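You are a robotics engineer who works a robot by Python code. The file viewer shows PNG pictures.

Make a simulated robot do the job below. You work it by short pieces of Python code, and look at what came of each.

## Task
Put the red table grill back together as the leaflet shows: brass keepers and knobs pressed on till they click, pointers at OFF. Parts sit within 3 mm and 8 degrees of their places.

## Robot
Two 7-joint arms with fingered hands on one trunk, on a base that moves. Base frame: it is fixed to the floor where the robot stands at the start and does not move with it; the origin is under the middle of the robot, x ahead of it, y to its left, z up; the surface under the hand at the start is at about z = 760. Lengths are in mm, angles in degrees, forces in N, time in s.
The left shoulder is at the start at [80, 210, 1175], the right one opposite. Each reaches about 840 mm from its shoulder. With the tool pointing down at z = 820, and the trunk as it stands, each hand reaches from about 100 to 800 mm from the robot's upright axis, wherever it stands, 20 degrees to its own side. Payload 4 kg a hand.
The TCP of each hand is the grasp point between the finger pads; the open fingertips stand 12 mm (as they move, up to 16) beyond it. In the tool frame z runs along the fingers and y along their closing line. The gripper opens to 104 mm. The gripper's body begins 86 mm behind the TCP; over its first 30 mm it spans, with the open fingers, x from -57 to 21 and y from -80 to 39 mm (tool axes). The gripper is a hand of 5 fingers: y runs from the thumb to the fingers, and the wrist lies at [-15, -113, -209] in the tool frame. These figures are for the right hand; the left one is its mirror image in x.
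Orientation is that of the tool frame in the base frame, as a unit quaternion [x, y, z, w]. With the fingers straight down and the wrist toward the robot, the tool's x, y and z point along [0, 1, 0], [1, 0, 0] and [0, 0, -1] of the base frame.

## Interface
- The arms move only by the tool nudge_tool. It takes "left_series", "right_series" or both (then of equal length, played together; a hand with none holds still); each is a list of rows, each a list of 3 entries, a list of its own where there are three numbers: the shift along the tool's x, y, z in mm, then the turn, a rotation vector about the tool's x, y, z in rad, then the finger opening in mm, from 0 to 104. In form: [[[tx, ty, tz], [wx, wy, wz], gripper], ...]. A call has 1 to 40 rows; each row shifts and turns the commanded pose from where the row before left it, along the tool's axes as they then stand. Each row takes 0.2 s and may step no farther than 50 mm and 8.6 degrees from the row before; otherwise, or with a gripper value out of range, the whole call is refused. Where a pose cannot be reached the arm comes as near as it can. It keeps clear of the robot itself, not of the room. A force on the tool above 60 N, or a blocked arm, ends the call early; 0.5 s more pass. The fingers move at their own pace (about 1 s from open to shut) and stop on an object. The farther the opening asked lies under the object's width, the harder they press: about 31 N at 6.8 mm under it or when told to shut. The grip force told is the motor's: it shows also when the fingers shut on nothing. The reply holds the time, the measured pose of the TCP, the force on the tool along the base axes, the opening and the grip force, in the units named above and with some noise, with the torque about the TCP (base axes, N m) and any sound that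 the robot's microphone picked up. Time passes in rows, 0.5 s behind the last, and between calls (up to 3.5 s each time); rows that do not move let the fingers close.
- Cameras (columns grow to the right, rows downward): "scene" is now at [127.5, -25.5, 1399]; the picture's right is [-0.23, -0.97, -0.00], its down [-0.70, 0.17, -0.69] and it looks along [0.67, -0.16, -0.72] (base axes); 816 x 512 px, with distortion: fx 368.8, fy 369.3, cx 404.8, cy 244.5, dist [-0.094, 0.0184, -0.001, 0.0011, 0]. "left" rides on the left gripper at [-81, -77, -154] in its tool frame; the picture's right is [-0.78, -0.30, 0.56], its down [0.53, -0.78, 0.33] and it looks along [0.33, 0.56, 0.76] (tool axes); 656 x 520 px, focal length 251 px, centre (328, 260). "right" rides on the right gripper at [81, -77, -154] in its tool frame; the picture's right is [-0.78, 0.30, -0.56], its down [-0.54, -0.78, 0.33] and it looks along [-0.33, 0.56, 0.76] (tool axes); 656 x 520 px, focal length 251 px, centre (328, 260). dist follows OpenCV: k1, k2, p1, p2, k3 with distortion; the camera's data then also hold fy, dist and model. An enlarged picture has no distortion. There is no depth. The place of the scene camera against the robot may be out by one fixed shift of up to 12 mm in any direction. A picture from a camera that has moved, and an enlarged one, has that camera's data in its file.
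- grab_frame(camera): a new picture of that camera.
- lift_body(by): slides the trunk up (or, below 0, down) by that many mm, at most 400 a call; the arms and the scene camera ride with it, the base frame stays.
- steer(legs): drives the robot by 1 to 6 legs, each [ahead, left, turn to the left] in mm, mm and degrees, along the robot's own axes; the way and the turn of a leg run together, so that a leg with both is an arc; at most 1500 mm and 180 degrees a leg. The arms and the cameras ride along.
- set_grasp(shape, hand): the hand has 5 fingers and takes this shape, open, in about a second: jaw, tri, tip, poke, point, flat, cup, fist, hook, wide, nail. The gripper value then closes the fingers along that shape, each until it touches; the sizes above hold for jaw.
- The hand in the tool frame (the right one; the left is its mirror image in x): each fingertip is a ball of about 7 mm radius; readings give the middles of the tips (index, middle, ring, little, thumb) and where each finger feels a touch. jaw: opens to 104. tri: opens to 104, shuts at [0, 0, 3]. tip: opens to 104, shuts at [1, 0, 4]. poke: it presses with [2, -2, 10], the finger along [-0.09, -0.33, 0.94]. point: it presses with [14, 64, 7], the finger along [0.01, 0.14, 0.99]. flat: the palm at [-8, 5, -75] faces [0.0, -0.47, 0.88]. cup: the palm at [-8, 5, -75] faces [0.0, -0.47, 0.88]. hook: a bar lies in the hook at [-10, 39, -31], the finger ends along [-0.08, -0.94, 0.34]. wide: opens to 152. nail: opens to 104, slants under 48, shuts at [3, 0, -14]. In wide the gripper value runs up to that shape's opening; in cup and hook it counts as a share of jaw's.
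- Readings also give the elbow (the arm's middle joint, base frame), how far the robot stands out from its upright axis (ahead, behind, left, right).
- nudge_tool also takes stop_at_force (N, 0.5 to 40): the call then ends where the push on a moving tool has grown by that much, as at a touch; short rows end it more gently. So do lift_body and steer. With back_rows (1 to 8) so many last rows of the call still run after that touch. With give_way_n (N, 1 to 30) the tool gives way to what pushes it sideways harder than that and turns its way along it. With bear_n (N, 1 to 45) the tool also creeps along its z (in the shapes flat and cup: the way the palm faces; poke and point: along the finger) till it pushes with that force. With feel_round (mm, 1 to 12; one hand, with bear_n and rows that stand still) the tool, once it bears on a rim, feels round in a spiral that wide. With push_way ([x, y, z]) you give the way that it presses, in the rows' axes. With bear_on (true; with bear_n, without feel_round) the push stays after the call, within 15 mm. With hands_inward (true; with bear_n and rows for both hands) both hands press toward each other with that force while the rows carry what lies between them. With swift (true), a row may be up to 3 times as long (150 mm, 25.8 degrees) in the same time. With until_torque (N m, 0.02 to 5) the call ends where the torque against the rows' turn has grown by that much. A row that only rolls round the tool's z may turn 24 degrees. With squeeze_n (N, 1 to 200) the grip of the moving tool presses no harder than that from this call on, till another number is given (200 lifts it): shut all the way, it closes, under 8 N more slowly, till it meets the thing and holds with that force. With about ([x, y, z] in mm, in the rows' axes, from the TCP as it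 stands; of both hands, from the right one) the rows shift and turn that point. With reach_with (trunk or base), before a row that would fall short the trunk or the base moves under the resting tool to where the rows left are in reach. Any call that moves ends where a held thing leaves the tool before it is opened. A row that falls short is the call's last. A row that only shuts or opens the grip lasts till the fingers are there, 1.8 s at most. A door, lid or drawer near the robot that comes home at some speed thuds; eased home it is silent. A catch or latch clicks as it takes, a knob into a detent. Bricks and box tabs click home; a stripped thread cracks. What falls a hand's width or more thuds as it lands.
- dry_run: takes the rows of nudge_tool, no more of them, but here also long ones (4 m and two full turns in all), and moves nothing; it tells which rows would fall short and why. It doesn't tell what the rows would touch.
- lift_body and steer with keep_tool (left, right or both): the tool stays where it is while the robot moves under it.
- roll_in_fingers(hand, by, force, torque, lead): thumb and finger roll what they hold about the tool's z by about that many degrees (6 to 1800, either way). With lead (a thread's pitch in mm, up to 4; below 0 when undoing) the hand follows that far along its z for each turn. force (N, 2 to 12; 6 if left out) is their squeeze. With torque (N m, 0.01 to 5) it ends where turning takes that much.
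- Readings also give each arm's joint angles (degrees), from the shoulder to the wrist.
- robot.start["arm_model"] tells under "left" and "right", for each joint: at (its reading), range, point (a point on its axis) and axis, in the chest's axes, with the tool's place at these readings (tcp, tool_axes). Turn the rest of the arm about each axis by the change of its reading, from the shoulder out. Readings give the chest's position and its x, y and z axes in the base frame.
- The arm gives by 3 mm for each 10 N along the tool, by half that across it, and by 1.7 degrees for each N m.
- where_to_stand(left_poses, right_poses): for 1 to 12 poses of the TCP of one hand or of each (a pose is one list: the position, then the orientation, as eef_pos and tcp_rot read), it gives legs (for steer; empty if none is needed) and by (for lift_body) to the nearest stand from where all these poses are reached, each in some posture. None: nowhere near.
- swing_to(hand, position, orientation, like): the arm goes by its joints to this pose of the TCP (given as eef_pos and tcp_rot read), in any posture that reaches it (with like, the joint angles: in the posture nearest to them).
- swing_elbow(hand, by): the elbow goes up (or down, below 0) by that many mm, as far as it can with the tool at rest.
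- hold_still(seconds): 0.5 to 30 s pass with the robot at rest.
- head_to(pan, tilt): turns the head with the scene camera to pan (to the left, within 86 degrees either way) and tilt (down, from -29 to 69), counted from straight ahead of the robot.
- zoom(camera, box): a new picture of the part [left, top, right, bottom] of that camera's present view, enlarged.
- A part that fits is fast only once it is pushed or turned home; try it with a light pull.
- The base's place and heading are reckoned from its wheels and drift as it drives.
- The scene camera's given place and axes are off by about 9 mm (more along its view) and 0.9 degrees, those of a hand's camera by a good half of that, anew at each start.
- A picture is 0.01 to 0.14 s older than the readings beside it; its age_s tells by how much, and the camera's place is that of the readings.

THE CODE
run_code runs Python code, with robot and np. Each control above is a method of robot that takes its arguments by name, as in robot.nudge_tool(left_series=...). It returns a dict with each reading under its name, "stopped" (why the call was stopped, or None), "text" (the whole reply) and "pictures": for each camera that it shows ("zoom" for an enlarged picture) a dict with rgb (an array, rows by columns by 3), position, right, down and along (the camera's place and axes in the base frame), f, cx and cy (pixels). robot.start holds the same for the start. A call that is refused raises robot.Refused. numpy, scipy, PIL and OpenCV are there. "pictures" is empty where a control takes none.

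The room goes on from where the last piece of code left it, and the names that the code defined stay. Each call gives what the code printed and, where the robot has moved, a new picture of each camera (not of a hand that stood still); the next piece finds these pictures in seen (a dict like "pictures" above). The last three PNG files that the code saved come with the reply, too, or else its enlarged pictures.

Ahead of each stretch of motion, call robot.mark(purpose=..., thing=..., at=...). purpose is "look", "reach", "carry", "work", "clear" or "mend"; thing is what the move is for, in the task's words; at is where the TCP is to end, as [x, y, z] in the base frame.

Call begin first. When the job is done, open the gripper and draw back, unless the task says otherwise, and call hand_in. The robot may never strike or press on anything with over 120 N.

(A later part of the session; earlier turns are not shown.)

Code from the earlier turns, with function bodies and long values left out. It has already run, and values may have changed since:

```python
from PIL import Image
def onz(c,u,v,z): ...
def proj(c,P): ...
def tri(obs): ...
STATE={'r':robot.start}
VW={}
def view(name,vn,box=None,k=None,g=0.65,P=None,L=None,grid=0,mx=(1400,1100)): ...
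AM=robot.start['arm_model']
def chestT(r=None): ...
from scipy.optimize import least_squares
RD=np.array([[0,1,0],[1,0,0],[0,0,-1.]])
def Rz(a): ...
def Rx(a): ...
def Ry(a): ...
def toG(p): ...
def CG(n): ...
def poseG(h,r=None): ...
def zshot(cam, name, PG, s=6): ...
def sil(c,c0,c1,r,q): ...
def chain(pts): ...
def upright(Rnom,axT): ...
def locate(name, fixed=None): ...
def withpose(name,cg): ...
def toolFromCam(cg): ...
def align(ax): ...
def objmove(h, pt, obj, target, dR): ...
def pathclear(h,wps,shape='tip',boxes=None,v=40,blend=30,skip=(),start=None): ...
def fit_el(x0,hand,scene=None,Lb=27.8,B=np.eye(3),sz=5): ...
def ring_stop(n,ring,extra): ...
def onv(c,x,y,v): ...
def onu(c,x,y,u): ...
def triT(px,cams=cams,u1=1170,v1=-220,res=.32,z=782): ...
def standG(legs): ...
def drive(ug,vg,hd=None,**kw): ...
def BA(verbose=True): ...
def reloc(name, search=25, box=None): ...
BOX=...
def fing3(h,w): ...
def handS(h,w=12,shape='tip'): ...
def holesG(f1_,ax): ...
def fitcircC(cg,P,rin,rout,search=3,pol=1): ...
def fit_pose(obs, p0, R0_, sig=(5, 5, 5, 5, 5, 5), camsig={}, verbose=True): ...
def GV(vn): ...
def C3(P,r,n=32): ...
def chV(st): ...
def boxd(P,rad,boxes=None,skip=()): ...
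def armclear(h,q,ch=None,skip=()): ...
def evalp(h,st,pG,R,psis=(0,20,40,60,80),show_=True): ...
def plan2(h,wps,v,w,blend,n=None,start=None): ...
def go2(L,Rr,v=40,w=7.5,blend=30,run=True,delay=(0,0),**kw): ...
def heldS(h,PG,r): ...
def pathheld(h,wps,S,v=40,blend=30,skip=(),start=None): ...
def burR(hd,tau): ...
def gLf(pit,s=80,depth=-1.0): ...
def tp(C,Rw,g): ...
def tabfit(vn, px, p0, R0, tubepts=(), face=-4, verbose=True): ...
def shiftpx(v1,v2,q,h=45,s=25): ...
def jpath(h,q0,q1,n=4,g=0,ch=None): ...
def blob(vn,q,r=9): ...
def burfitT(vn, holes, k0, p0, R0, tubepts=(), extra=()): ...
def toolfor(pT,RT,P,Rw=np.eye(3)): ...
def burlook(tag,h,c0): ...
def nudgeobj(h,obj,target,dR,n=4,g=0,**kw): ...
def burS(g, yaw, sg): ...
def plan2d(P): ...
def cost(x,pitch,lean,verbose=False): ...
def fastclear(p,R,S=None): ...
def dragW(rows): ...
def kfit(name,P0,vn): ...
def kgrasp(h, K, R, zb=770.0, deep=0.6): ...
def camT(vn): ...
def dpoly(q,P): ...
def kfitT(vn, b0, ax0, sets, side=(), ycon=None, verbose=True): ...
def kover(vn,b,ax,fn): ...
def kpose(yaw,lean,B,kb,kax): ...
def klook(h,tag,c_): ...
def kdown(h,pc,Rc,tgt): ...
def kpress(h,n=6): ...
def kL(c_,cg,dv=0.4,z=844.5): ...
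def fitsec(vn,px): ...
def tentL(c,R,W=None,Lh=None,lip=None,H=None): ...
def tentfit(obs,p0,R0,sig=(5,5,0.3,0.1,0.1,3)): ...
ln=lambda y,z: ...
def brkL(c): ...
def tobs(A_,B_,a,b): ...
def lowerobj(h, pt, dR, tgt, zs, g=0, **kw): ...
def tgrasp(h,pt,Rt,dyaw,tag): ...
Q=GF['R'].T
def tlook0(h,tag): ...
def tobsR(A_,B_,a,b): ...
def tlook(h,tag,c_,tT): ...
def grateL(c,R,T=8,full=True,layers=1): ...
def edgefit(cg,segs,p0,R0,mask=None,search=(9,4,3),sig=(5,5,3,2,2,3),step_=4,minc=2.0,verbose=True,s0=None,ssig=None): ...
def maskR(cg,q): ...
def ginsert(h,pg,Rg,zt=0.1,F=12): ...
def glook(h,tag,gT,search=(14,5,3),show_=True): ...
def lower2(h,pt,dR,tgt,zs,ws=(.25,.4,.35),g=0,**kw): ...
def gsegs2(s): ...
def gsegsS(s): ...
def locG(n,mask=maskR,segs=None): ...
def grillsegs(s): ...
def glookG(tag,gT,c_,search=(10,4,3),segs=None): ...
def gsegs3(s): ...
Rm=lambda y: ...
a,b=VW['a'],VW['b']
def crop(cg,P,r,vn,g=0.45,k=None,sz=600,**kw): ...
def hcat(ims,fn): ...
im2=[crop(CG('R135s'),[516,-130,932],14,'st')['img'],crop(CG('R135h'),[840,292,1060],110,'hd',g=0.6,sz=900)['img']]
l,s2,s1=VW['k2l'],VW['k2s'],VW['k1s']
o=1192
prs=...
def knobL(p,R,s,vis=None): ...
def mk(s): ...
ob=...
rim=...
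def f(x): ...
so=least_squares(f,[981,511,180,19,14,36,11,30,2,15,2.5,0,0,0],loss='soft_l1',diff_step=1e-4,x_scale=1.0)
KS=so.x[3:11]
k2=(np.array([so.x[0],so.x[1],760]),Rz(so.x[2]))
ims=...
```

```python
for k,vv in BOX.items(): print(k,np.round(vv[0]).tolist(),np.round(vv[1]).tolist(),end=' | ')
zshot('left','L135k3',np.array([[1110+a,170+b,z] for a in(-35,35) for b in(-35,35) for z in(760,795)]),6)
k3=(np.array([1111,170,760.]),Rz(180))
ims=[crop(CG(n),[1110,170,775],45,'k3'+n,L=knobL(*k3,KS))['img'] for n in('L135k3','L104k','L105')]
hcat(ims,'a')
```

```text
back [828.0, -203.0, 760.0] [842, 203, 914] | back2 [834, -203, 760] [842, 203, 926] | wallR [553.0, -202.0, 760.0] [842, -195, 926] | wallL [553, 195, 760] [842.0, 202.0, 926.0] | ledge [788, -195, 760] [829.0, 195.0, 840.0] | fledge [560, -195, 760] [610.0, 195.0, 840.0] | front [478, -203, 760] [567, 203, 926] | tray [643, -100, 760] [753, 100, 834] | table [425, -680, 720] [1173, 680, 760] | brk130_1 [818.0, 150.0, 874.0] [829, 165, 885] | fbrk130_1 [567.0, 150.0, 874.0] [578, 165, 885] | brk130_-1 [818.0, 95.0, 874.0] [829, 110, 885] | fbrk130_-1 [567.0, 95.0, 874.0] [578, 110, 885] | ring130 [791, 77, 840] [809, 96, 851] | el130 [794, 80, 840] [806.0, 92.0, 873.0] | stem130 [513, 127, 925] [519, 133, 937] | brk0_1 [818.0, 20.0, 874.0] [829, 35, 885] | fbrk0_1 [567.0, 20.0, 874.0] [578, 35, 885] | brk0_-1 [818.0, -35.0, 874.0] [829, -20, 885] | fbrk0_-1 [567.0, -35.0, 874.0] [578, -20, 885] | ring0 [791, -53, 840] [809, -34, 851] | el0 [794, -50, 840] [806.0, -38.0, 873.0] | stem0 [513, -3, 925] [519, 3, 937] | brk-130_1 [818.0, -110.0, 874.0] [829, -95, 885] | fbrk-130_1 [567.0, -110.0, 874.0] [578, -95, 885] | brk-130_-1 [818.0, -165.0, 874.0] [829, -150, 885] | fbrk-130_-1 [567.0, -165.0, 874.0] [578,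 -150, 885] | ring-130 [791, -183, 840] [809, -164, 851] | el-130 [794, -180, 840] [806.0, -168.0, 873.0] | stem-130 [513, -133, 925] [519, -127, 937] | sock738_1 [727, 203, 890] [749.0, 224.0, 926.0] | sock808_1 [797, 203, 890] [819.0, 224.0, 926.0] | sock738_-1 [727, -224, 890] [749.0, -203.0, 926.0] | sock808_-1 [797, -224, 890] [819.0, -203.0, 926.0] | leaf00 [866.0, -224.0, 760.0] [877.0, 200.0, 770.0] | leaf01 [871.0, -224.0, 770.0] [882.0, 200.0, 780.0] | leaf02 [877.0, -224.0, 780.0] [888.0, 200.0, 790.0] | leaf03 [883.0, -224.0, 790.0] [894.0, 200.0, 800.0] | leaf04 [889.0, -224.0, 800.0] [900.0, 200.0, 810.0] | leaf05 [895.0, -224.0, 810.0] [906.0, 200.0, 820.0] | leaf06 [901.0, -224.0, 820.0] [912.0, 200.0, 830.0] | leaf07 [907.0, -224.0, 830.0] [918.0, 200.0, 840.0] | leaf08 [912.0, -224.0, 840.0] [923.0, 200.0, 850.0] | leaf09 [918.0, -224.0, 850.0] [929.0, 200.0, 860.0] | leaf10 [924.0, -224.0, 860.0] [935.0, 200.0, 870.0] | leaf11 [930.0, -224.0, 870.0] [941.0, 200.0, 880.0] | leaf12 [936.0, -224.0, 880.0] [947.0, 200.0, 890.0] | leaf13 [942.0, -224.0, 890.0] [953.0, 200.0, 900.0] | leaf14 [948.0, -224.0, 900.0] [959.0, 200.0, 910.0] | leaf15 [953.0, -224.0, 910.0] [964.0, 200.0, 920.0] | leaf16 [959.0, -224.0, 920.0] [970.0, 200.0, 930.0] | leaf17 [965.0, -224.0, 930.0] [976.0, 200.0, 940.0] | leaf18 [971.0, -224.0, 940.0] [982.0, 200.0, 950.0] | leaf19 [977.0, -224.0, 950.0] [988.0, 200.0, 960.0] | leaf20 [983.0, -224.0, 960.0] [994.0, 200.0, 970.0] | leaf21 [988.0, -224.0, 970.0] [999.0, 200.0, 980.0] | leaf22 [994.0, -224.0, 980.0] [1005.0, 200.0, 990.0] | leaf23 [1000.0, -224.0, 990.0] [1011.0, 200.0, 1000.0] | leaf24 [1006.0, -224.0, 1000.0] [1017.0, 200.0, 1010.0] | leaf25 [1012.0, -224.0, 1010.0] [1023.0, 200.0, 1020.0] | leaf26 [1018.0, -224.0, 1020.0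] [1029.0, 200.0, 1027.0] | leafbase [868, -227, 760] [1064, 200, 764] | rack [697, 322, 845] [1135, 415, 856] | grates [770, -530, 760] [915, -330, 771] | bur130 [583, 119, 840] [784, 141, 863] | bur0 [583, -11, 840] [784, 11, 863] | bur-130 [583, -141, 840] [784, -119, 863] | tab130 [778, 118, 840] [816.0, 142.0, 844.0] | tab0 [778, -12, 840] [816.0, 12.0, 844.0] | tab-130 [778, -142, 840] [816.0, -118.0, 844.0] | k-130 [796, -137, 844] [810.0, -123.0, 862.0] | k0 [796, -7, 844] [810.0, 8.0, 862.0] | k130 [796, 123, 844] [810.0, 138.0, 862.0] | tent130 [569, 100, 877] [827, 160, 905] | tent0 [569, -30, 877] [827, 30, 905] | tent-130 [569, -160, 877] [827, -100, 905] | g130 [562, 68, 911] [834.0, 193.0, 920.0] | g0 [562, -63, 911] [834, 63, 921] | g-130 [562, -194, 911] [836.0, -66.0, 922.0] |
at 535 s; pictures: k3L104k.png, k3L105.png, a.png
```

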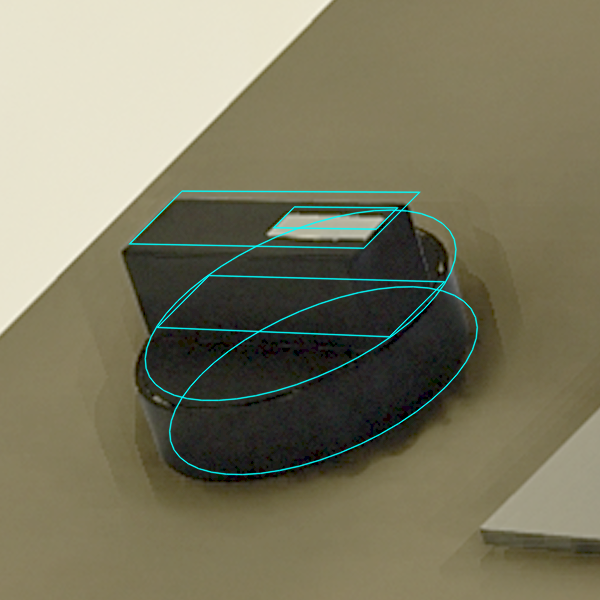

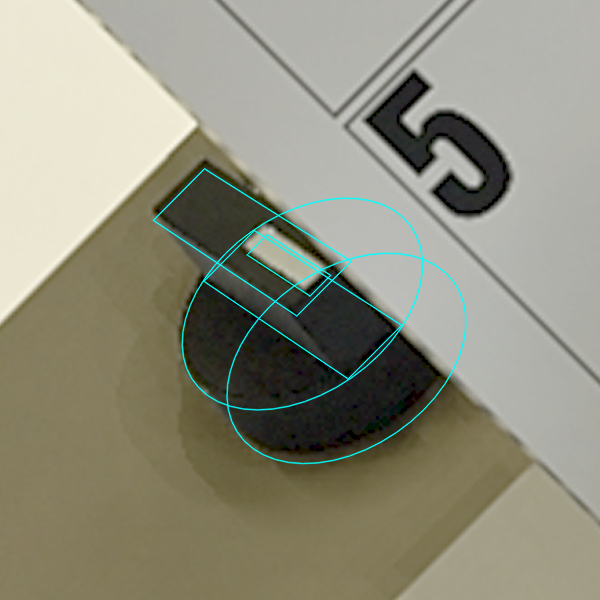

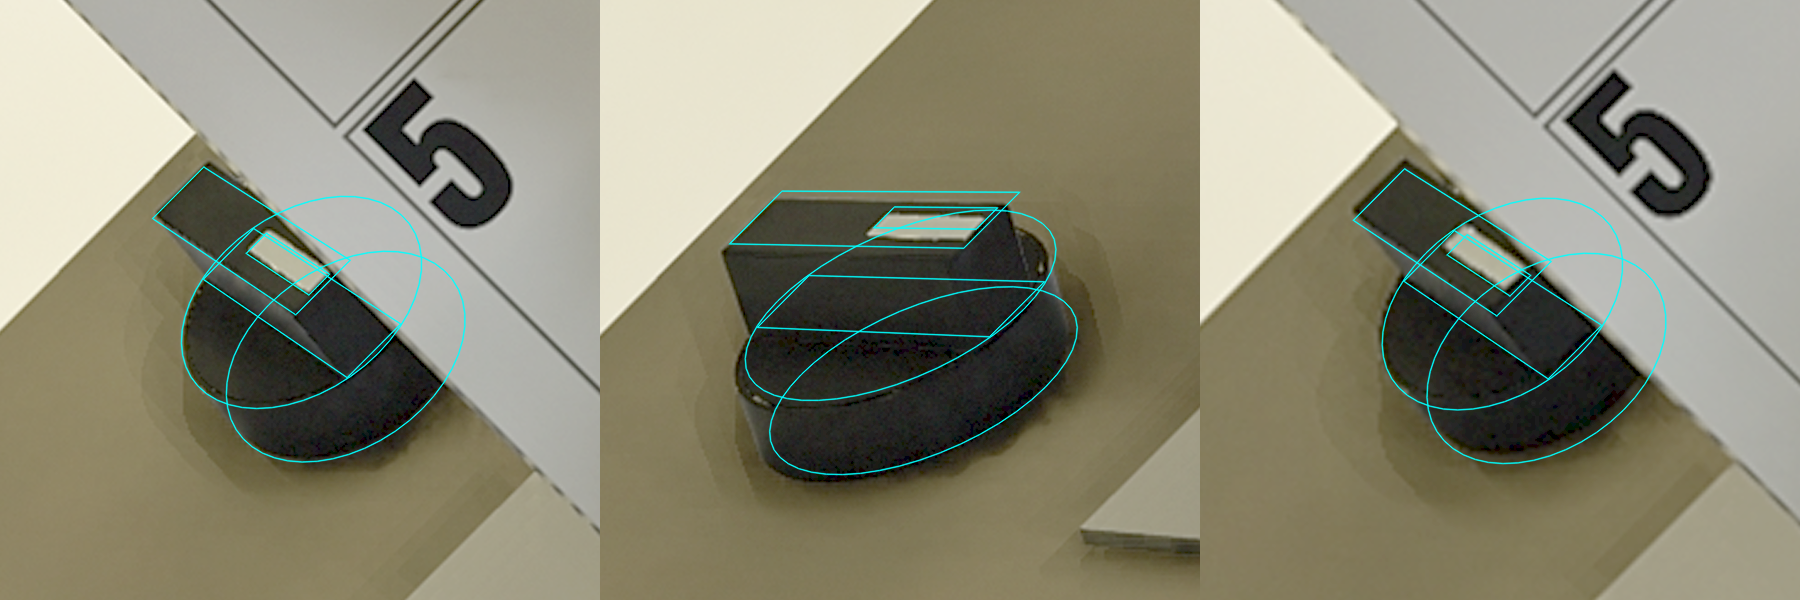

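```python
for k,vv in AM['left'].items(): print(k,np.round(vv,3).tolist())
def rotv(a,t):
    K=np.array([[0,-a[2],a[1]],[a[2],0,-a[0]],[-a[1],a[0],0]]);return np.eye(3)+np.sin(t)*K+(1-np.cos(t))*K@K
def ang(a,x,y):
    x=x-a*(a@x);y=y-a*(a@y);return np.arctan2(a@np.cross(x,y),x@y)
def dec3(R,a1,a2,a3):
    c=a1@R@a3;k=(a1@a2)*(a2@a3);A=a1@a3-k;B=a1@np.cross(a2,a3);r=np.hypot(A,B);out=[]
    for sg in(1,-1):
        t2=np.arctan2(B,A)+sg*np.arccos(np.clip((c-k)/r,-1,1));R2=rotv(a2,t2);t1=ang(a1,R2@a3,R@a3);M=(rotv(a1,t1)@R2).T@R;x=np.cross(a3,a2);out.append([t1,t2,ang(a3,x,M@x)])
    return out
IKC={}
for h in('left','right'):
    m=AM[h];ax=np.array(m['axis'],float);ax/=np.linalg.norm(ax,axis=1)[:,None];pt_=np.array(m['point'],float)
    def meet(ii):
        A=sum(np.eye(3)-np.outer(ax[i],ax[i]) for i in ii);b=sum((np.eye(3)-np.outer(ax[i],ax[i]))@pt_[i] for i in ii);return np.linalg.solve(A,b)
    S0,W0=meet([0,1,2]),meet([4,5,6]);E0=pt_[3]+ax[3]*(ax[3]@((S0+W0)/2-pt_[3]));T0=np.array(m['tool_axes']).T;U,_,Vt=np.linalg.svd(T0);T0=U@Vt
    IKC[h]=dict(ax=ax,S=S0,W=W0,E=E0,T=T0,w=T0.T@(W0-np.array(m['tcp'])),at=np.array(m['at'],float),lo=np.array(m['range'])[:,0],hi=np.array(m['range'])[:,1])
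    print(h,S0.round(1),E0.round(1),W0.round(1),np.linalg.norm(E0-S0),np.linalg.norm(W0-E0),IKC[h]['w'].round(1))
def ikq(h,st,pG,RGm,psi):
    # st=(u,v,hd,z); RGm: tool rotation in frame G. all branches within range: (margin,q,S,E,W)
    c=IKC[h];C=Rz(st[2]);o=np.array([st[0],st[1],st[3]],float);p=C.T@(np.array(pG,float)-o);R=C.T@RGm;W=p+R@c['w'];S=c['S'];n=W-S;D=np.linalg.norm(n);n=n/D
    l1,l2=np.linalg.norm(c['E']-S),np.linalg.norm(c['W']-c['E'])
    if D>l1+l2-0.3: return []
    sgn=1 if h=='left' else -1;dn=np.array([0,0,-1.])+n*n[2];dn/=np.linalg.norm(dn);out=np.cross(n,dn)*sgn;x=(l1*l1-l2*l2+D*D)/2/D
    E=S+n*x+np.sqrt(l1*l1-x*x)*(np.cos(np.radians(psi))*dn+np.sin(np.radians(psi))*out)
    a4=c['ax'][3];u0,f0=c['E']-S,c['W']-c['E'];b0=ang(a4,u0,f0);b=np.arccos((E-S)@(W-E)/l1/l2)*np.sign(b0);t4=b-b0;R4=rotv(a4,t4)
    fr=lambda a,b:(lambda e1,e3:np.array([e1,np.cross(e3,e1),e3]).T)(a/np.linalg.norm(a),np.cross(a,b)/np.linalg.norm(np.cross(a,b)))
    Ru=fr(E-S,W-E)@fr(u0,R4@f0).T;Rw=(Ru@R4).T@R@c['T'].T;res=[]
    for s in dec3(Ru,*c['ax'][:3]):
        for w in dec3(Rw,*c['ax'][4:]):
            q=(c['at']+np.degrees([*s,t4,*w])+180)%360-180;mg=np.minimum(q-c['lo'],c['hi']-q).min()
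            if mg>0: res.append((mg,q,o+C@S,o+C@E,o+C@W))
    return sorted(res,key=lambda a:-a[0])
def standNow():
    c,C=chestT();g=toG(c);M=Q@C;return (g[0],g[1],np.degrees(np.arctan2(M[1,0],M[0,0])),g[2])
print(standNow(),STATE['r'].keys())
for h in('left','right'):
    p,R=poseG(h)
    for psi in(-20,0,20,40): print(h,psi,[(a[1].round(0).tolist(),a[3].round(0).tolist()) for a in ikq(h,standNow(),p,R,psi)])
    print([v for k,v in STATE['r'].items() if k.startswith(h) and ('joint' in k or 'elbow' in k)])
```

```text
at [-56.76, 70.98, 15.71, 84.43, -46.89, -115.36, 12.21]
range [[-107.0, 107.0], [-66.0, 124.0], [-147.0, 147.0], [2.0, 147.0], [-164.0, 164.0], [-115.0, 115.0], [-172.0, 172.0]]
point [[77.6, 212.5, 69.8], [77.8, 212.4, -0.2], [124.5, 141.2, -29.3], [225.5, -22.8, -115.4], [258.7, -25.3, -23.2], [349.5, -63.8, 155.4], [391.8, -64.0, 99.6]]
axis [[-0.002, 0.002, 1.0], [-0.836, -0.548, -0.0], [-0.519, 0.791, 0.323], [-0.757, -0.601, 0.256], [-0.445, 0.188, -0.875], [-0.168, -0.978, -0.125], [-0.604, 0.002, 0.797]]
Traceback (most recent call last):
  File "code260", line 1, in <module>
    for k,vv in AM['left'].items(): print(k,np.round(vv,3).tolist())
                                            ~~~~~~~~^^^^^^
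numpy._core._exceptions._UFuncOutputCastingError: Cannot cast ufunc 'multiply' output from dtype('float64') to dtype('bool') with casting rule 'same_kind'
at 535 s; pictures: none, as the robot has not moved
```

```python
def rotv(a,t):
    K=np.array([[0,-a[2],a[1]],[a[2],0,-a[0]],[-a[1],a[0],0]]);return np.eye(3)+np.sin(t)*K+(1-np.cos(t))*K@K
def crs(a,b): return np.array([a[1]*b[2]-a[2]*b[1],a[2]*b[0]-a[0]*b[2],a[0]*b[1]-a[1]*b[0]])
def angab(a,x,y):
    x=x-a*(a@x);y=y-a*(a@y);return np.arctan2(a@crs(x,y),x@y)
def dec3(R,a1,a2,a3):
    c=a1@R@a3;k=(a1@a2)*(a2@a3);A=a1@a3-k;B=a1@crs(a2,a3);r=np.hypot(A,B);out=[]
    for sg in(1,-1):
        t2=np.arctan2(B,A)+sg*np.arccos(np.clip((c-k)/r,-1,1));R2=rotv(a2,t2);t1=angab(a1,R2@a3,R@a3);M=(rotv(a1,t1)@R2).T@R;x=crs(a3,a2);out.append([t1,t2,angab(a3,x,M@x)])
    return out
IKC={}
for h in('left','right'):
    m=AM[h];ax=np.array(m['axis'],float);ax/=np.linalg.norm(ax,axis=1)[:,None];pt_=np.array(m['point'],float)
    def meet(ii):
        A=sum(np.eye(3)-np.outer(ax[i],ax[i]) for i in ii);b=sum((np.eye(3)-np.outer(ax[i],ax[i]))@pt_[i] for i in ii);return np.linalg.solve(A,b)
    S0_,W0_=meet([0,1,2]),meet([4,5,6]);E0_=pt_[3]+ax[3]*(ax[3]@((S0_+W0_)/2-pt_[3]));T0_=np.array(m['tool_axes']).T;U_,_,Vt_=np.linalg.svd(T0_);T0_=U_@Vt_
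    IKC[h]=dict(ax=ax,S=S0_,W=W0_,E=E0_,T=T0_,w=T0_.T@(W0_-np.array(m['tcp'])),at=np.array(m['at'],float),lo=np.array(m['range'])[:,0],hi=np.array(m['range'])[:,1])
    print(h,S0_.round(1),E0_.round(1),W0_.round(1),np.linalg.norm(E0_-S0_),np.linalg.norm(W0_-E0_),IKC[h]['w'].round(1))
def _fr(a,b):
    e1=a/np.linalg.norm(a);e3=crs(a,b);e3=e3/np.linalg.norm(e3);return np.array([e1,crs(e3,e1),e3]).T
def ikq(h,st,pG,RGm,psi):
    # st=(u,v,hd,z); RGm: tool rotation in frame G. all branches within range: (margin,q,S,E,W)
    c=IKC[h];C=Rz(st[2]);o=np.array([st[0],st[1],st[3]],float);p=C.T@(np.array(pG,float)-o);R=C.T@RGm;W=p+R@c['w'];S=c['S'];n=W-S;D=np.linalg.norm(n);n=n/D
    l1,l2=np.linalg.norm(c['E']-S),np.linalg.norm(c['W']-c['E'])
    if D>l1+l2-0.3: return []
    sgn=1 if h=='left' else -1;dn=np.array([0,0,-1.])+n*n[2];dn/=np.linalg.norm(dn);out=crs(n,dn)*sgn;x=(l1*l1-l2*l2+D*D)/2/D
    E=S+n*x+np.sqrt(l1*l1-x*x)*(np.cos(np.radians(psi))*dn+np.sin(np.radians(psi))*out)
    a4=c['ax'][3];u0,f0=c['E']-S,c['W']-c['E'];b0=angab(a4,u0,f0);b=np.arccos((E-S)@(W-E)/l1/l2)*np.sign(b0);t4=b-b0;R4=rotv(a4,t4)
    Ru=_fr(E-S,W-E)@_fr(u0,R4@f0).T;Rw=(Ru@R4).T@R@c['T'].T;res=[]
    for s in dec3(Ru,*c['ax'][:3]):
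        for w in dec3(Rw,*c['ax'][4:]):
            q=(c['at']+np.degrees([*s,t4,*w])+180)%360-180;mg=np.minimum(q-c['lo'],c['hi']-q).min()
            if mg>0: res.append((mg,q,o+C@S,o+C@E,o+C@W))
    return sorted(res,key=lambda a:-a[0])
def standNow():
    c,C=chestT();g=toG(c);M=Q@C;return (g[0],g[1],np.degrees(np.arctan2(M[1,0],M[0,0])),g[2])
print(standNow(),STATE['r'].keys())
for h in('left','right'):
    p,R=poseG(h)
    for psi in(-20,0,20,40): print(h,psi,[(a[1].round(0).tolist(),a[3].round(0).tolist()) for a in ikq(h,standNow(),p,R,psi)])
    print([v for k,v in STATE['r'].items() if k.startswith(h) and ('joint' in k or 'elbow' in k)])
```

```text
left [ 77.8 212.4  -0.2] [ 225.5  -22.8 -115.4] [349.5 -63.8 155.4] 300.67473504596666 300.65515517613 [  15.  -113.4 -209.3]
right [  77.7 -207.6    0.7] [  94.4 -443.2 -185.4] [ 224.8 -469.1   84.3] 300.6663020223647 300.7033272504681 [ -15.1 -113.5 -209.2]
(np.float64(448.4976935855242), np.float64(-184.9864357012037), np.float64(-0.12277243104938276), np.float64(1302.5)) dict_keys(['stopped', 'text', 'clock', 'left_eef_pos', 'left_tcp_rot', 'left_contact_force', 'left_wrist_torque', 'left_grip_width', 'left_gripper_force', 'left_shape', 'left_fingertips', 'left_joint angles', 'left_elbow', 'right_eef_pos', 'right_tcp_rot', 'right_contact_force', 'right_wrist_torque', 'right_grip_width', 'right_gripper_force', 'right_shape', 'right_fingertips', 'right_joint angles', 'right_elbow', 'trunk travel left (down, up)', 'robot x, y, heading', 'stands out', 'chest position', 'chest axes', 'head pan, tilt', 'pictures', 'arm_model', "left joints allow a turn about the tool's z of", 'left_mean force', 'right_mean force', 'stopped in row 9 (left hand)', 'heard', 'stopped in row 17 (left hand)', 'stopped in row 7 (left hand)',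 'stopped in row 2 (left hand)', 'stopped in row 3 (left hand)', 'stopped in row 6 (left hand)', "right joints allow a turn about the tool's z of", 'stopped in row 8 (right hand)', 'stopped in row 5 (right hand)', 'stopped in row 3 (right hand)', 'taken', 'stopped in row 9 (right hand)', 'stopped in row 11 (left hand)', 'stopped in row 10 (left hand)', 'stopped in row 6 (right hand)', 'stopped in row 10 (right hand)', 'stopped in row 12 (right hand)'])
left -20 [([39.0, 33.0, 37.0, 92.0, 42.0, -114.0, -71.0], [651.0, 112.0, 1042.0]), ([39.0, 33.0, 37.0, 92.0, -138.0, 114.0, 109.0], [651.0, 112.0, 1042.0])]
left 0 [([66.0, 28.0, -0.0, 92.0, 59.0, -103.0, -62.0], [578.0, 141.0, 1029.0]), ([66.0, 28.0, -0.0, 92.0, -121.0, 103.0, 118.0], [578.0, 141.0, 1029.0])]
left 20 [([93.0, 33.0, -37.0, 92.0, -106.0, 90.0, 124.0], [508.0, 176.0, 1042.0]), ([93.0, 33.0, -37.0, 92.0, 74.0, -90.0, -56.0], [508.0, 176.0, 1042.0]), ([-87.0, -33.0, 143.0, 92.0, -106.0, 90.0, 124.0], [508.0, 176.0, 1042.0]), ([-87.0, -33.0, 143.0, 92.0, 74.0, -90.0, -56.0], [508.0, 176.0, 1042.0])]
left 40 [([-72.0, -44.0, 117.0, 92.0, -92.0, 76.0, 126.0], [449.0, 215.0, 1080.0]), ([-72.0, -44.0, 117.0, 92.0, 88.0, -76.0, -54.0], [449.0, 215.0, 1080.0])]
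[[-75.6, -40.1, 124.6, 91.9, 83.5, -80.8, -54.8], [489.7, -22.9, 1064.5], [90.0, -120.0]]
right -20 [([57.0, -17.0, -84.0, 115.0, 18.0, -97.0, -60.0], [461.0, -329.0, 1017.0]), ([57.0, -17.0, -84.0, 115.0, -162.0, 97.0, 120.0], [461.0, -329.0, 1017.0])]
right 0 [([-4.0, -0.0, -33.0, 115.0, 30.0, -90.0, -45.0], [509.0, -406.0, 1003.0]), ([-4.0, -0.0, -33.0, 115.0, -150.0, 90.0, 135.0], [509.0, -406.0, 1003.0])]
right 20 [([48.0, 17.0, -96.0, 115.0, 40.0, -80.0, -31.0], [571.0, -472.0, 1017.0]), ([48.0, 17.0, -96.0, 115.0, -140.0, 80.0, 149.0], [571.0, -472.0, 1017.0])]
right 40 [([42.0, 33.0, -101.0, 115.0, 47.0, -69.0, -19.0], [638.0, -520.0, 1055.0]), ([42.0, 33.0, -101.0, 115.0, -133.0, 69.0, 161.0], [638.0, -520.0, 1055.0])]
[[-4.7, -0.2, -33.5, 114.6, 29.3, -89.7, -44.5], [392.5, -627.9, 1004.5], [100.0, -190.0]]
at 535 s; pictures: none, as the robot has not moved
```

```python
def RGg(yaw=0,pitch=0,roll=0): return Rz(yaw)@Ry(-pitch)@Rx(roll)@RD
def boxarr(boxes=None,skip=()):
    it=[(k,v) for k,v in (boxes or BOX).items() if not any(k.startswith(s) for s in skip)];return [k for k,_ in it],np.array([v[0] for _,v in it],float),np.array([v[1] for _,v in it],float)
def bd(P,rad,BA):
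    q=np.maximum(BA[1][:,None]-P,P-BA[2][:,None]);d=np.linalg.norm(np.maximum(q,0),axis=2)+np.minimum(q.max(2),0)-rad;i=d.min(1).argmin();return round(float(d.min()),1),BA[0][i]
_t=np.linspace(0,1,12)[:,None]
def armd(S,E,W,BA): return bd(np.vstack([S+(E-S)*_t,E+(W-E)*_t]),np.r_[np.full(12,58.),np.linspace(58,48,12)],BA)
def feas(h,st,pG,Rm,BA,psis=range(-20,100,10),allb=False):
    out=[]
    for psi in psis:
        for mg,q,S,E,W in ikq(h,st,pG,Rm,psi):
            if q[5]>0 and not allb: continue
            ac=armd(S,E,W,BA);out.append((round(min(mg,ac[0]),0),psi,q.round(0).astype(int).tolist(),ac))
    return sorted(out,key=lambda a:-a[0])
BA=boxarr()
for st in [(448,-185,0,1302),(448,-50,0,1302),(448,50,0,1302),(448,150,0,1302),(448,250,0,1302),(448,150,0,1400),(448,250,0,1400),(380,100,0,1350),(300,100,0,1350)]:
    print(st)
    for nm,p,Rm in [('pick-90',[916,370,846],RGg(-91.5)),('pick+90',[916,370,846],RGg(88.5)),('place0',[773,0,985],RGg(0)),('hover0',[773,0,1035],RGg(0)),('place-180',[773,0,985],RGg(-180))]:
        f_=feas('left',st,p,Rm,BA);print('   ',nm,f_[:1],[a[1] for a in f_ if a[0]>3 and abs(a[2][0]-f_[0][2][0])<90])
```

```text
(448, -185, 0, 1302)
    pick-90 [] []
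    pick+90 [(np.float64(50.0), -20, [14, 34, 32, 59, -47, -65, 54], (64.1, 'g0'))] [-20, -10, 0, 10, 80, 90, 20, 70, 30, 60, 40, 50]
    place0 [(np.float64(8.0), -20, [43, -25, -39, 139, -8, -82, -14], (69.2, 'front'))] [-20, -10, 0, 10, 50, 60, 70, 80, 90, 40]
    hover0 [(np.float64(3.0), -20, [72, -19, -70, 144, -13, -99, -16], (37.1, 'front'))] []
    place-180 [(np.float64(14.0), 90, [42, 79, -102, 94, 108, -101, -125], (164.7, 'leaf26'))] [90, 80]
(448, -50, 0, 1302)
    pick-90 [(np.float64(25.0), 70, [53, 61, -77, 27, 97, -88, -123], (162.5, 'rack'))] [70, 80, 90, 60, 50, 40, 30, 20, 10, 0, -20, -10]
    pick+90 [(np.float64(39.0), -20, [-15, 25, 43, 74, -50, -76, 66], (45.2, 'g130'))] [-20, -10, 90, 0, 10, 80, 70, 20, 30, 60, 40, 50]
    place0 [(np.float64(19.0), -20, [39, -18, -77, 128, -36, -88, 22], (41.8, 'front'))] [-20, -10, 90, 0, 80, 10, 70, 20, 60, 30, 50, 40]
    hover0 [(np.float64(15.0), -20, [68, -20, -109, 132, -41, -100, 15], (34.4, 'front'))] [-20, 90, 80, -10, 70]
    place-180 [(np.float64(22.0), 90, [17, 79, -100, 85, 114, -93, -113], (164.7, 'leaf26'))] [90, 80, 70]
(448, 50, 0, 1302)
    pick-90 [(np.float64(44.0), 90, [57, 65, -103, 51, 117, -71, -107], (162.5, 'rack'))] [90, 80, 70, 60, 50, 40, 30, 20, 10, 0, -10, -20]
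    pick+90 [(np.float64(30.0), -20, [-33, 23, 46, 76, -53, -85, 78], (36.8, 'wallL'))] [-20, -10, 90, 0, 80, 10, 70, 20, 60, 30, 50, 40]
    place0 [(np.float64(22.0), -20, [68, -22, -121, 112, -46, -93, 35], (35.7, 'front'))] [-20, 90, 80, 70, 20, 60, -10]
    hover0 [(np.float64(13.0), -20, [80, -28, -134, 115, -49, -101, 28], (37.9, 'stem130'))] [-20, 90, 80]
    place-180 [(np.float64(24.0), 90, [-2, 79, -98, 70, 117, -91, -110], (164.7, 'leaf26'))] [90, 80, 70, 60]
(448, 150, 0, 1302)
    pick-90 [(np.float64(48.0), 80, [53, 60, -99, 63, 105, -65, -91], (162.5, 'rack'))] [80, 70, 60, 90, 50, 40, 30, 20, 10, 0, -10, -20]
    pick+90 [(np.float64(22.0), -20, [-44, 25, 42, 73, -54, -93, 91], (62.8, 'wallL'))] [-20, 90, -10, 80, 0, 70, 10, 60, 20, 30, 50, 40]
    place0 [(np.float64(19.0), 90, [-22, 79, -102, 92, 45, -96, 118], (225.3, 'g0'))] [90, -10, 80, 0, -20, 70, 10, 60, 20, 30, 50, 40]
    hover0 [(np.float64(14.0), -20, [-93, 38, 33, 95, -53, -99, 40], (71.4, 'front'))] [-20, 90, -10, 80, 0, 70]
    place-180 [(np.float64(22.0), 90, [-22, 79, -95, 48, 120, -93, -112], (164.7, 'leaf26'))] [90, 80, 70, 60, 50]
(448, 250, 0, 1302)
    pick-90 [(np.float64(54.0), 70, [43, 54, -93, 67, 94, -61, -76], (162.5, 'rack'))] [70, 60, 80, 50, 40, 90, 30, 20, 10, 0, -10, -20]
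    pick+90 [(np.float64(17.0), 90, [6, 65, -107, 63, 57, -98, 155], (81.4, 'leaf23'))] [90, -20, 80, -10, 70, 0, 60, 10, 20, 50]
    place0 [(np.float64(23.0), 90, [-39, 79, -97, 67, 48, -92, 110], (225.3, 'g0'))] [90, -10, 80, -20, 0, 70, 10, 60, 20, 50, 30, 40]
    hover0 [(np.float64(19.0), -20, [-88, 51, 26, 69, -54, -95, 52], (118.5, 'front'))] [-20, 90, -10, 80, 0, 70, 10, 60, 20, 50, 30, 40]
    place-180 [] []
(448, 150, 0, 1400)
    pick-90 [(np.float64(39.0), 40, [39, 37, -56, 41, 71, -75, -107], (162.5, 'rack'))] [40, 50, 60, 70, 80, 90, 30, 20, 10, 0, -10, -20]
    pick+90 [(np.float64(35.0), -20, [-37, 24, 38, 53, -53, -80, 104], (81.4, 'leaf23'))] [-20, -10, 0, 80, 10, 70, 20, 60, 90, 30, 50, 40]
    place0 [(np.float64(29.0), 90, [-24, 69, -110, 82, 37, -86, 121], (225.3, 'g0'))] [90, 0, 80, 10, 70, 20, 30, 60, -10, 40, 50, -20]
    hover0 [(np.float64(24.0), 90, [-23, 74, -106, 88, 41, -91, 120], (275.3, 'g0'))] [90, -10, 0, 80, 10, 70, 20, 60, 30, 50, 40, -20]
    place-180 [(np.float64(27.0), 90, [-28, 69, -97, 35, 116, -88, -122], (164.7, 'leaf26'))] [90, 80, 70, 60, 50, 40, 30, 20, 10, 0]
(448, 250, 0, 1400)
    pick-90 [(np.float64(45.0), 30, [26, 31, -48, 47, 63, -70, -96], (162.5, 'rack'))] [30, 40, 50, 60, 70, 80, 20, 10, 90, 0, -10, -20]
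    pick+90 [(np.float64(29.0), -20, [-42, 32, 30, 41, -51, -86, 117], (81.4, 'leaf23'))] [-20, -10, 70, 0, 10, 60, 80, 20, 50, 30, 40, 90]
    place0 [(np.float64(34.0), 90, [-43, 69, -102, 56, 42, -81, 113], (225.3, 'g0'))] [90, 0, 80, 10, 70, 20, 60, -10, 30, 40, 50, -20]
    hover0 [(np.float64(28.0), 90, [-41, 74, -100, 63, 45, -87, 112], (275.3, 'g0'))] [90, -10, 80, 0, 10, 70, 20, 60, 30, 50, -20, 40]
    place-180 [] []
(380, 100, 0, 1350)
    pick-90 [(np.float64(17.0), -20, [16, 51, 22, 19, 15, -87, -122], (162.5, 'rack'))] [-20, -10, 0, 10, 20, 30, 40, 50, 60, 70, 80, 90]
    pick+90 [(np.float64(35.0), -20, [-21, 35, 30, 48, -55, -80, 95], (81.4, 'leaf23'))] [-20, -10, 90, 0, 80, 10, 70, 20, 30, 50, 60, 40]
    place0 [(np.float64(30.0), -10, [-75, 22, 25, 91, -37, -85, 44], (82.4, 'front'))] [-10, 90, 0, 80, 10, 70, 20, 60, 30, 50, -20, 40]
    hover0 [(np.float64(25.0), 90, [-7, 79, -102, 95, 42, -90, 108], (275.3, 'g0'))] [90, -20, -10, 80, 0, 70, 10, 60, 20, 50, 30, 40]
    place-180 [(np.float64(18.0), 90, [-19, 75, -95, 34, 115, -97, -127], (164.7, 'leaf26'))] [90, 80, 70, 60, 50, 40]
(300, 100, 0, 1350)
    pick-90 [] []
    pick+90 [] []
    place0 [(np.float64(39.0), 90, [-5, 74, -104, 79, 38, -76, 98], (225.3, 'g0'))] [90, -20, -10, 80, 0, 70, 10, 60, 20, 30, 40, 50]
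    hover0 [(np.float64(34.0), 90, [-4, 79, -100, 83, 43, -81, 96], (275.3, 'g0'))] [90, -20, 80, -10, 70, 0, 60, 10, 50, 20, 40, 30]
    place-180 [] []
at 535 s; pictures: none, as the robot has not moved
```

```python
B2={k:v for k,v in BOX.items() if k not in('rack',) and not k.startswith(('brk','fbrk','ring','el','bur','tab','k','tent','tray'))};B2['rackin']=([732,-220,925],[814,220,995]);BA2=boxarr(B2)
def hclear(h,pG,Rm,w,shape,BA):
    S=handS(h,w,shape);return bd(np.array(pG)+S[:,:3]@Rm.T,S[:,3],BA)
BAh=boxarr(B2,skip=('table',))
print('knob3')
for h in('left','right'):
  for st in [(448,50,0,1290),(448,150,0,1290),(448,250,0,1290),(448,280,0,1290)]:
    for roll in(-45,-35,-25,-15,15,25,35,45):
        for yw in(-92,88):
            Rm=RGg(yw,0,roll);f_=feas(h,st,[1112.5,171,787],Rm,BA2)
            if f_ and f_[0][0]>0: print(h,st,yw,roll,f_[0],hclear(h,[1112.5,171,787],Rm,30,'tip',BAh))
print('knob2')
for h in('left','right'):
  for st in [(448,150,0,1290),(448,250,0,1290),(400,280,0,1290)]:
    for roll in(-25,-12,0,12,25):
        for yw in(-76.2,103.8):
            Rm=RGg(yw,0,roll);f_=feas(h,st,[983.2,513.6,787],Rm,BA2)
            if f_ and f_[0][0]>0: print(h,st,yw,roll,f_[0])
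print('knob1')
for h in('left','right'):
  for st in [(448,150,0,1290),(448,280,0,1290),(250,150,0,1290),(250,280,0,1290),(250,280,30,1290)]:
    for roll in(0,):
        for yw in(22.6,-157.4):
            Rm=RGg(yw,0,roll);f_=feas(h,st,[729.4,605.1,787],Rm,BA2)
            if f_ and f_[0][0]>0: print(h,st,yw,roll,f_[0])
```

```text
knob3
left (448, 50, 0, 1290) -92 35 (np.float64(20.0), 10, [6, 45, -12, 22, 64, -50, -136], (22.4, 'rackin')) (30.0, 'leaf20')
left (448, 50, 0, 1290) -92 45 (np.float64(26.0), 30, [15, 40, -38, 30, 90, -40, -146], (34.2, 'rackin')) (25.1, 'leaf17')
left (448, 150, 0, 1290) -92 35 (np.float64(17.0), -20, [-13, 48, 23, 19, 38, -44, -133], (37.3, 'rackin')) (30.0, 'leaf20')
left (448, 150, 0, 1290) -92 45 (25.0, -20, [-16, 40, 25, 27, 47, -40, -146], (24.8, 'rackin')) (25.1, 'leaf17')
left (448, 250, 0, 1290) -92 45 (np.float64(7.0), -20, [-23, 50, 21, 9, 56, -25, -150], (41.1, 'leaf18')) (25.1, 'leaf17')
knob2
left (448, 150, 0, 1290) 103.8 -25 (np.float64(52.0), -20, [-22, 24, 40, 60, -59, -63, 115], (57.9, 'rackin'))
left (448, 150, 0, 1290) 103.8 -12 (np.float64(42.0), -20, [-12, 32, 32, 51, -56, -73, 105], (60.6, 'rackin'))
left (448, 150, 0, 1290) -76.2 0 (np.float64(7.0), -20, [29, 56, 21, 9, 16, -80, -120], (217.0, 'rackin'))
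left (448, 150, 0, 1290) 103.8 0 (np.float64(35.0), -20, [-5, 41, 26, 37, -55, -80, 101], (74.4, 'rackin'))
left (448, 150, 0, 1290) -76.2 12 (np.float64(33.0), 0, [32, 41, 0, 35, 39, -81, -121], (192.7, 'rackin'))
left (448, 150, 0, 1290) 103.8 12 (np.float64(9.0), -20, [3, 55, 21, 11, -55, -83, 102], (122.2, 'rackin'))
left (448, 150, 0, 1290) -76.2 25 (np.float64(47.0), 30, [55, 35, -45, 49, 70, -66, -122], (247.8, 'rackin'))
left (448, 250, 0, 1290) 103.8 -25 (np.float64(42.0), -20, [-34, 25, 38, 57, -61, -73, 127], (110.0, 'rackin'))
left (448, 250, 0, 1290) -76.2 -12 (np.float64(1.0), -20, [19, 58, 20, 3, 16, -80, -105], (280.9, 'rackin'))
left (448, 250, 0, 1290) 103.8 -12 (np.float64(34.0), -20, [-25, 33, 31, 49, -56, -81, 116], (116.5, 'rackin'))
left (448, 250, 0, 1290) -76.2 0 (np.float64(34.0), 10, [25, 40, -13, 36, 46, -81, -101], (272.1, 'rackin'))
left (448, 250, 0, 1290) 103.8 0 (np.float64(28.0), -20, [-17, 41, 26, 36, -53, -87, 111], (129.6, 'rackin'))
left (448, 250, 0, 1290) -76.2 12 (np.float64(50.0), 40, [48, 38, -59, 52, 72, -64, -98], (329.8, 'rackin'))
left (448, 250, 0, 1290) 103.8 12 (np.float64(9.0), -20, [-8, 55, 21, 11, -51, -89, 111], (159.7, 'rackin'))
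left (448, 250, 0, 1290) -76.2 25 (np.float64(53.0), 20, [48, 24, -42, 62, 57, -62, -110], (296.6, 'rackin'))
left (400, 280, 0, 1290) 103.8 -25 (np.float64(38.0), -20, [-26, 36, 28, 40, -63, -73, 134], (118.4, 'rackin'))
left (400, 280, 0, 1290) 103.8 -12 (np.float64(26.0), -20, [-19, 45, 24, 28, -57, -79, 125], (133.2, 'rackin'))
left (400, 280, 0, 1290) -76.2 0 (np.float64(13.0), -20, [12, 53, 22, 15, 20, -75, -107], (271.5, 'rackin'))
left (400, 280, 0, 1290) -76.2 12 (np.float64(37.0), -20, [5, 40, 27, 39, 23, -75, -113], (236.5, 'rackin'))
left (400, 280, 0, 1290) -76.2 25 (np.float64(50.0), 0, [16, 28, 0, 52, 43, -64, -114], (274.9, 'rackin'))
knob1
left (448, 150, 0, 1290) 22.6 0 (np.float64(52.0), 10, [26, -12, 33, 95, 31, -57, -45], (79.9, 'front'))
left (448, 150, 0, 1290) -157.4 0 (np.float64(5.0), 90, [74, 60, -109, 57, 81, -95, -167], (324.6, 'rackin'))
left (448, 280, 0, 1290) 22.6 0 (np.float64(35.0), 0, [41, -31, 0, 108, 17, -43, -28], (167.5, 'front'))
left (448, 280, 0, 1290) -157.4 0 (np.float64(27.0), 90, [70, 59, -117, 75, 87, -88, -144], (367.7, 'rackin'))
left (250, 150, 0, 1290) 22.6 0 (np.float64(64.0), 0, [37, 15, -1, 71, 11, -51, -18], (172.4, 'front'))
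left (250, 280, 0, 1290) 22.6 0 (np.float64(64.0), -10, [-39, 8, 62, 83, -7, -50, 0], (238.0, 'front'))
left (250, 280, 30, 1290) 22.6 0 (np.float64(55.0), -20, [-40, 29, 35, 57, -19, -45, 4], (255.3, 'front'))
right (448, 280, 0, 1290) 22.6 0 (np.float64(28.0), 0, [-78, 44, 0, 30, -36, -56, 71], (87.8, 'front'))
right (250, 280, 30, 1290) 22.6 0 (np.float64(40.0), -20, [-45, 38, 28, 42, -43, -48, 46], (99.2, 'front'))
at 535 s; pictures: none, as the robot has not moved
```

```python
for yw,roll in[(90,35),(90,0),(-90,0),(-90,-12)]:
  print('yaw',yw,'roll',roll)
  for st in [(u,v,0,z) for u in(150,250,330) for v in(-280,-150,0,150) for z in(1290,1400)]:
    o=[]
    for c in(130,0,-130):
        f_=feas('left',st,[516,c,960],RGg(yw,0,roll),BA2,psis=range(-20,100,20));o.append((int(f_[0][0]),f_[0][1]) if f_ else None)
    print('  ',st,o)
```

```text
yaw 90 roll 35
   (150, -280, 0, 1290) [(5, -20), None, None]
   (150, -280, 0, 1400) [(15, -20), (1, -20), None]
   (150, -150, 0, 1290) [None, None, None]
   (150, -150, 0, 1400) [(1, -20), None, None]
   (150, 0, 0, 1290) [None, None, None]
   (150, 0, 0, 1400) [None, None, None]
   (150, 150, 0, 1290) [None, None, None]
   (150, 150, 0, 1400) [(0, 80), None, None]
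   (250, -280, 0, 1290) [(7, -20), None, None]
   (250, -280, 0, 1400) [(18, -20), None, (1, 80)]
   (250, -150, 0, 1290) [None, None, None]
   (250, -150, 0, 1400) [None, (1, 80), (2, 80)]
   (250, 0, 0, 1290) [None, None, None]
   (250, 0, 0, 1400) [(1, 80), (2, 80), None]
   (250, 150, 0, 1290) [None, None, None]
   (250, 150, 0, 1400) [(2, 80), None, None]
   (330, -280, 0, 1290) [(12, -20), None, None]
   (330, -280, 0, 1400) [(21, -20), (0, -20), (5, 80)]
   (330, -150, 0, 1290) [None, None, None]
   (330, -150, 0, 1400) [(0, -20), (5, 80), (1, 80)]
   (330, 0, 0, 1290) [None, None, None]
   (330, 0, 0, 1400) [(4, 80), (2, 80), (5, 80)]
   (330, 150, 0, 1290) [None, None, None]
   (330, 150, 0, 1400) [(3, 80), (4, 80), None]
yaw 90 roll 0
   (150, -280, 0, 1290) [(20, -20), (7, -20), None]
   (150, -280, 0, 1400) [(37, -20), (17, -20), (8, -20)]
   (150, -150, 0, 1290) [(7, -20), None, None]
   (150, -150, 0, 1400) [(17, -20), (8, -20), (1, -20)]
   (150, 0, 0, 1290) [None, None, None]
   (150, 0, 0, 1400) [(6, -20), (0, -20), (10, 80)]
   (150, 150, 0, 1290) [None, None, None]
   (150, 150, 0, 1400) [(0, -20), (7, -20), None]
   (250, -280, 0, 1290) [(19, -20), (6, -20), None]
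   (250, -280, 0, 1400) [(35, 0), (24, -20), (2, -20)]
   (250, -150, 0, 1290) [(6, -20), None, None]
   (250, -150, 0, 1400) [(24, -20), (2, -20), (6, 80)]
   (250, 0, 0, 1290) [None, None, None]
   (250, 0, 0, 1400) [(4, 80), (6, 80), None]
   (250, 150, 0, 1290) [None, None, None]
   (250, 150, 0, 1400) [(5, 80), None, None]
   (330, -280, 0, 1290) [(8, -20), (5, -20), (0, 80)]
   (330, -280, 0, 1400) [(26, -20), (24, -20), (12, 80)]
   (330, -150, 0, 1290) [(5, -20), (0, 80), None]
   (330, -150, 0, 1400) [(24, -20), (12, 80), (11, 80)]
   (330, 0, 0, 1290) [(1, 80), None, None]
   (330, 0, 0, 1400) [(12, 80), (11, 80), (8, 80)]
   (330, 150, 0, 1290) [None, None, None]
   (330, 150, 0, 1400) [(10, 80), (5, 80), None]
yaw -90 roll 0
   (150, -280, 0, 1290) [(22, 80), (25, 60), (40, 80)]
   (150, -280, 0, 1400) [(25, 80), (27, 80), (35, 60)]
   (150, -150, 0, 1290) [(25, 60), (40, 80), (42, 60)]
   (150, -150, 0, 1400) [(27, 80), (35, 60), (47, 40)]
   (150, 0, 0, 1290) [(41, 80), (44, 60), (54, 60)]
   (150, 0, 0, 1400) [(38, 60), (49, 40), (58, 60)]
   (150, 150, 0, 1290) [(45, 60), (54, 60), (58, 60)]
   (150, 150, 0, 1400) [(50, 40), (60, 60), (44, -20)]
   (250, -280, 0, 1290) [(8, 60), (13, 60), (22, 80)]
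   (250, -280, 0, 1400) [(18, 60), (21, 60), (34, 40)]
   (250, -150, 0, 1290) [(13, 60), (22, 80), (24, 40)]
   (250, -150, 0, 1400) [(21, 60), (34, 40), (31, 0)]
   (250, 0, 0, 1290) [(21, 40), (25, 40), (41, 40)]
   (250, 0, 0, 1400) [(33, 40), (33, 0), (54, 40)]
   (250, 150, 0, 1290) [(27, 40), (44, 60), (57, 60)]
   (250, 150, 0, 1400) [(35, 0), (57, 40), (62, 40)]
   (330, -280, 0, 1290) [(3, 60), (14, 60), (9, 40)]
   (330, -280, 0, 1400) [(13, 60), (21, 60), (26, 40)]
   (330, -150, 0, 1290) [(14, 60), (9, 40), (11, -20)]
   (330, -150, 0, 1400) [(21, 60), (26, 40), (29, -20)]
   (330, 0, 0, 1290) [(8, 20), (13, -20), (32, 40)]
   (330, 0, 0, 1400) [(27, 20), (30, -20), (45, 0)]
   (330, 150, 0, 1290) [(15, -20), (35, 40), (54, 60)]
   (330, 150, 0, 1400) [(32, -20), (48, 20), (63, 40)]
yaw -90 roll -12
   (150, -280, 0, 1290) [(16, 80), (30, 80), (44, 80)]
   (150, -280, 0, 1400) [(23, 80), (36, 80), (39, 60)]
   (150, -150, 0, 1290) [(30, 80), (44, 80), (48, 80)]
   (150, -150, 0, 1400) [(36, 80), (39, 60), (52, 60)]
   (150, 0, 0, 1290) [(47, 80), (49, 80), (53, 80)]
   (150, 0, 0, 1400) [(41, 60), (53, 60), (61, 60)]
   (150, 150, 0, 1290) [(49, 80), (53, 80), (47, 40)]
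   (150, 150, 0, 1400) [(55, 60), (62, 60), (30, -20)]
   (250, -280, 0, 1290) [(11, 80), (13, 60), (31, 80)]
   (250, -280, 0, 1400) [(13, 80), (21, 60), (24, 80)]
   (250, -150, 0, 1290) [(13, 60), (31, 80), (32, 60)]
   (250, -150, 0, 1400) [(21, 60), (24, 80), (38, 40)]
   (250, 0, 0, 1290) [(30, 60), (33, 60), (48, 60)]
   (250, 0, 0, 1400) [(25, 60), (40, 40), (55, 40)]
   (250, 150, 0, 1290) [(35, 60), (51, 60), (58, 60)]
   (250, 150, 0, 1400) [(43, 40), (56, 40), (54, 20)]
   (330, -280, 0, 1290) [None, (10, 60), (15, 80)]
   (330, -280, 0, 1400) [(8, 60), (20, 60), (28, 40)]
   (330, -150, 0, 1290) [(10, 60), (15, 80), (18, 20)]
   (330, -150, 0, 1400) [(20, 60), (28, 40), (35, 20)]
   (330, 0, 0, 1290) [(16, 40), (20, 20), (37, 40)]
   (330, 0, 0, 1400) [(30, 40), (31, 0), (50, 20)]
   (330, 150, 0, 1290) [(22, 20), (40, 40), (59, 60)]
   (330, 150, 0, 1400) [(33, 0), (52, 40), (64, 40)]
at 535 s; pictures: none, as the robot has not moved
```

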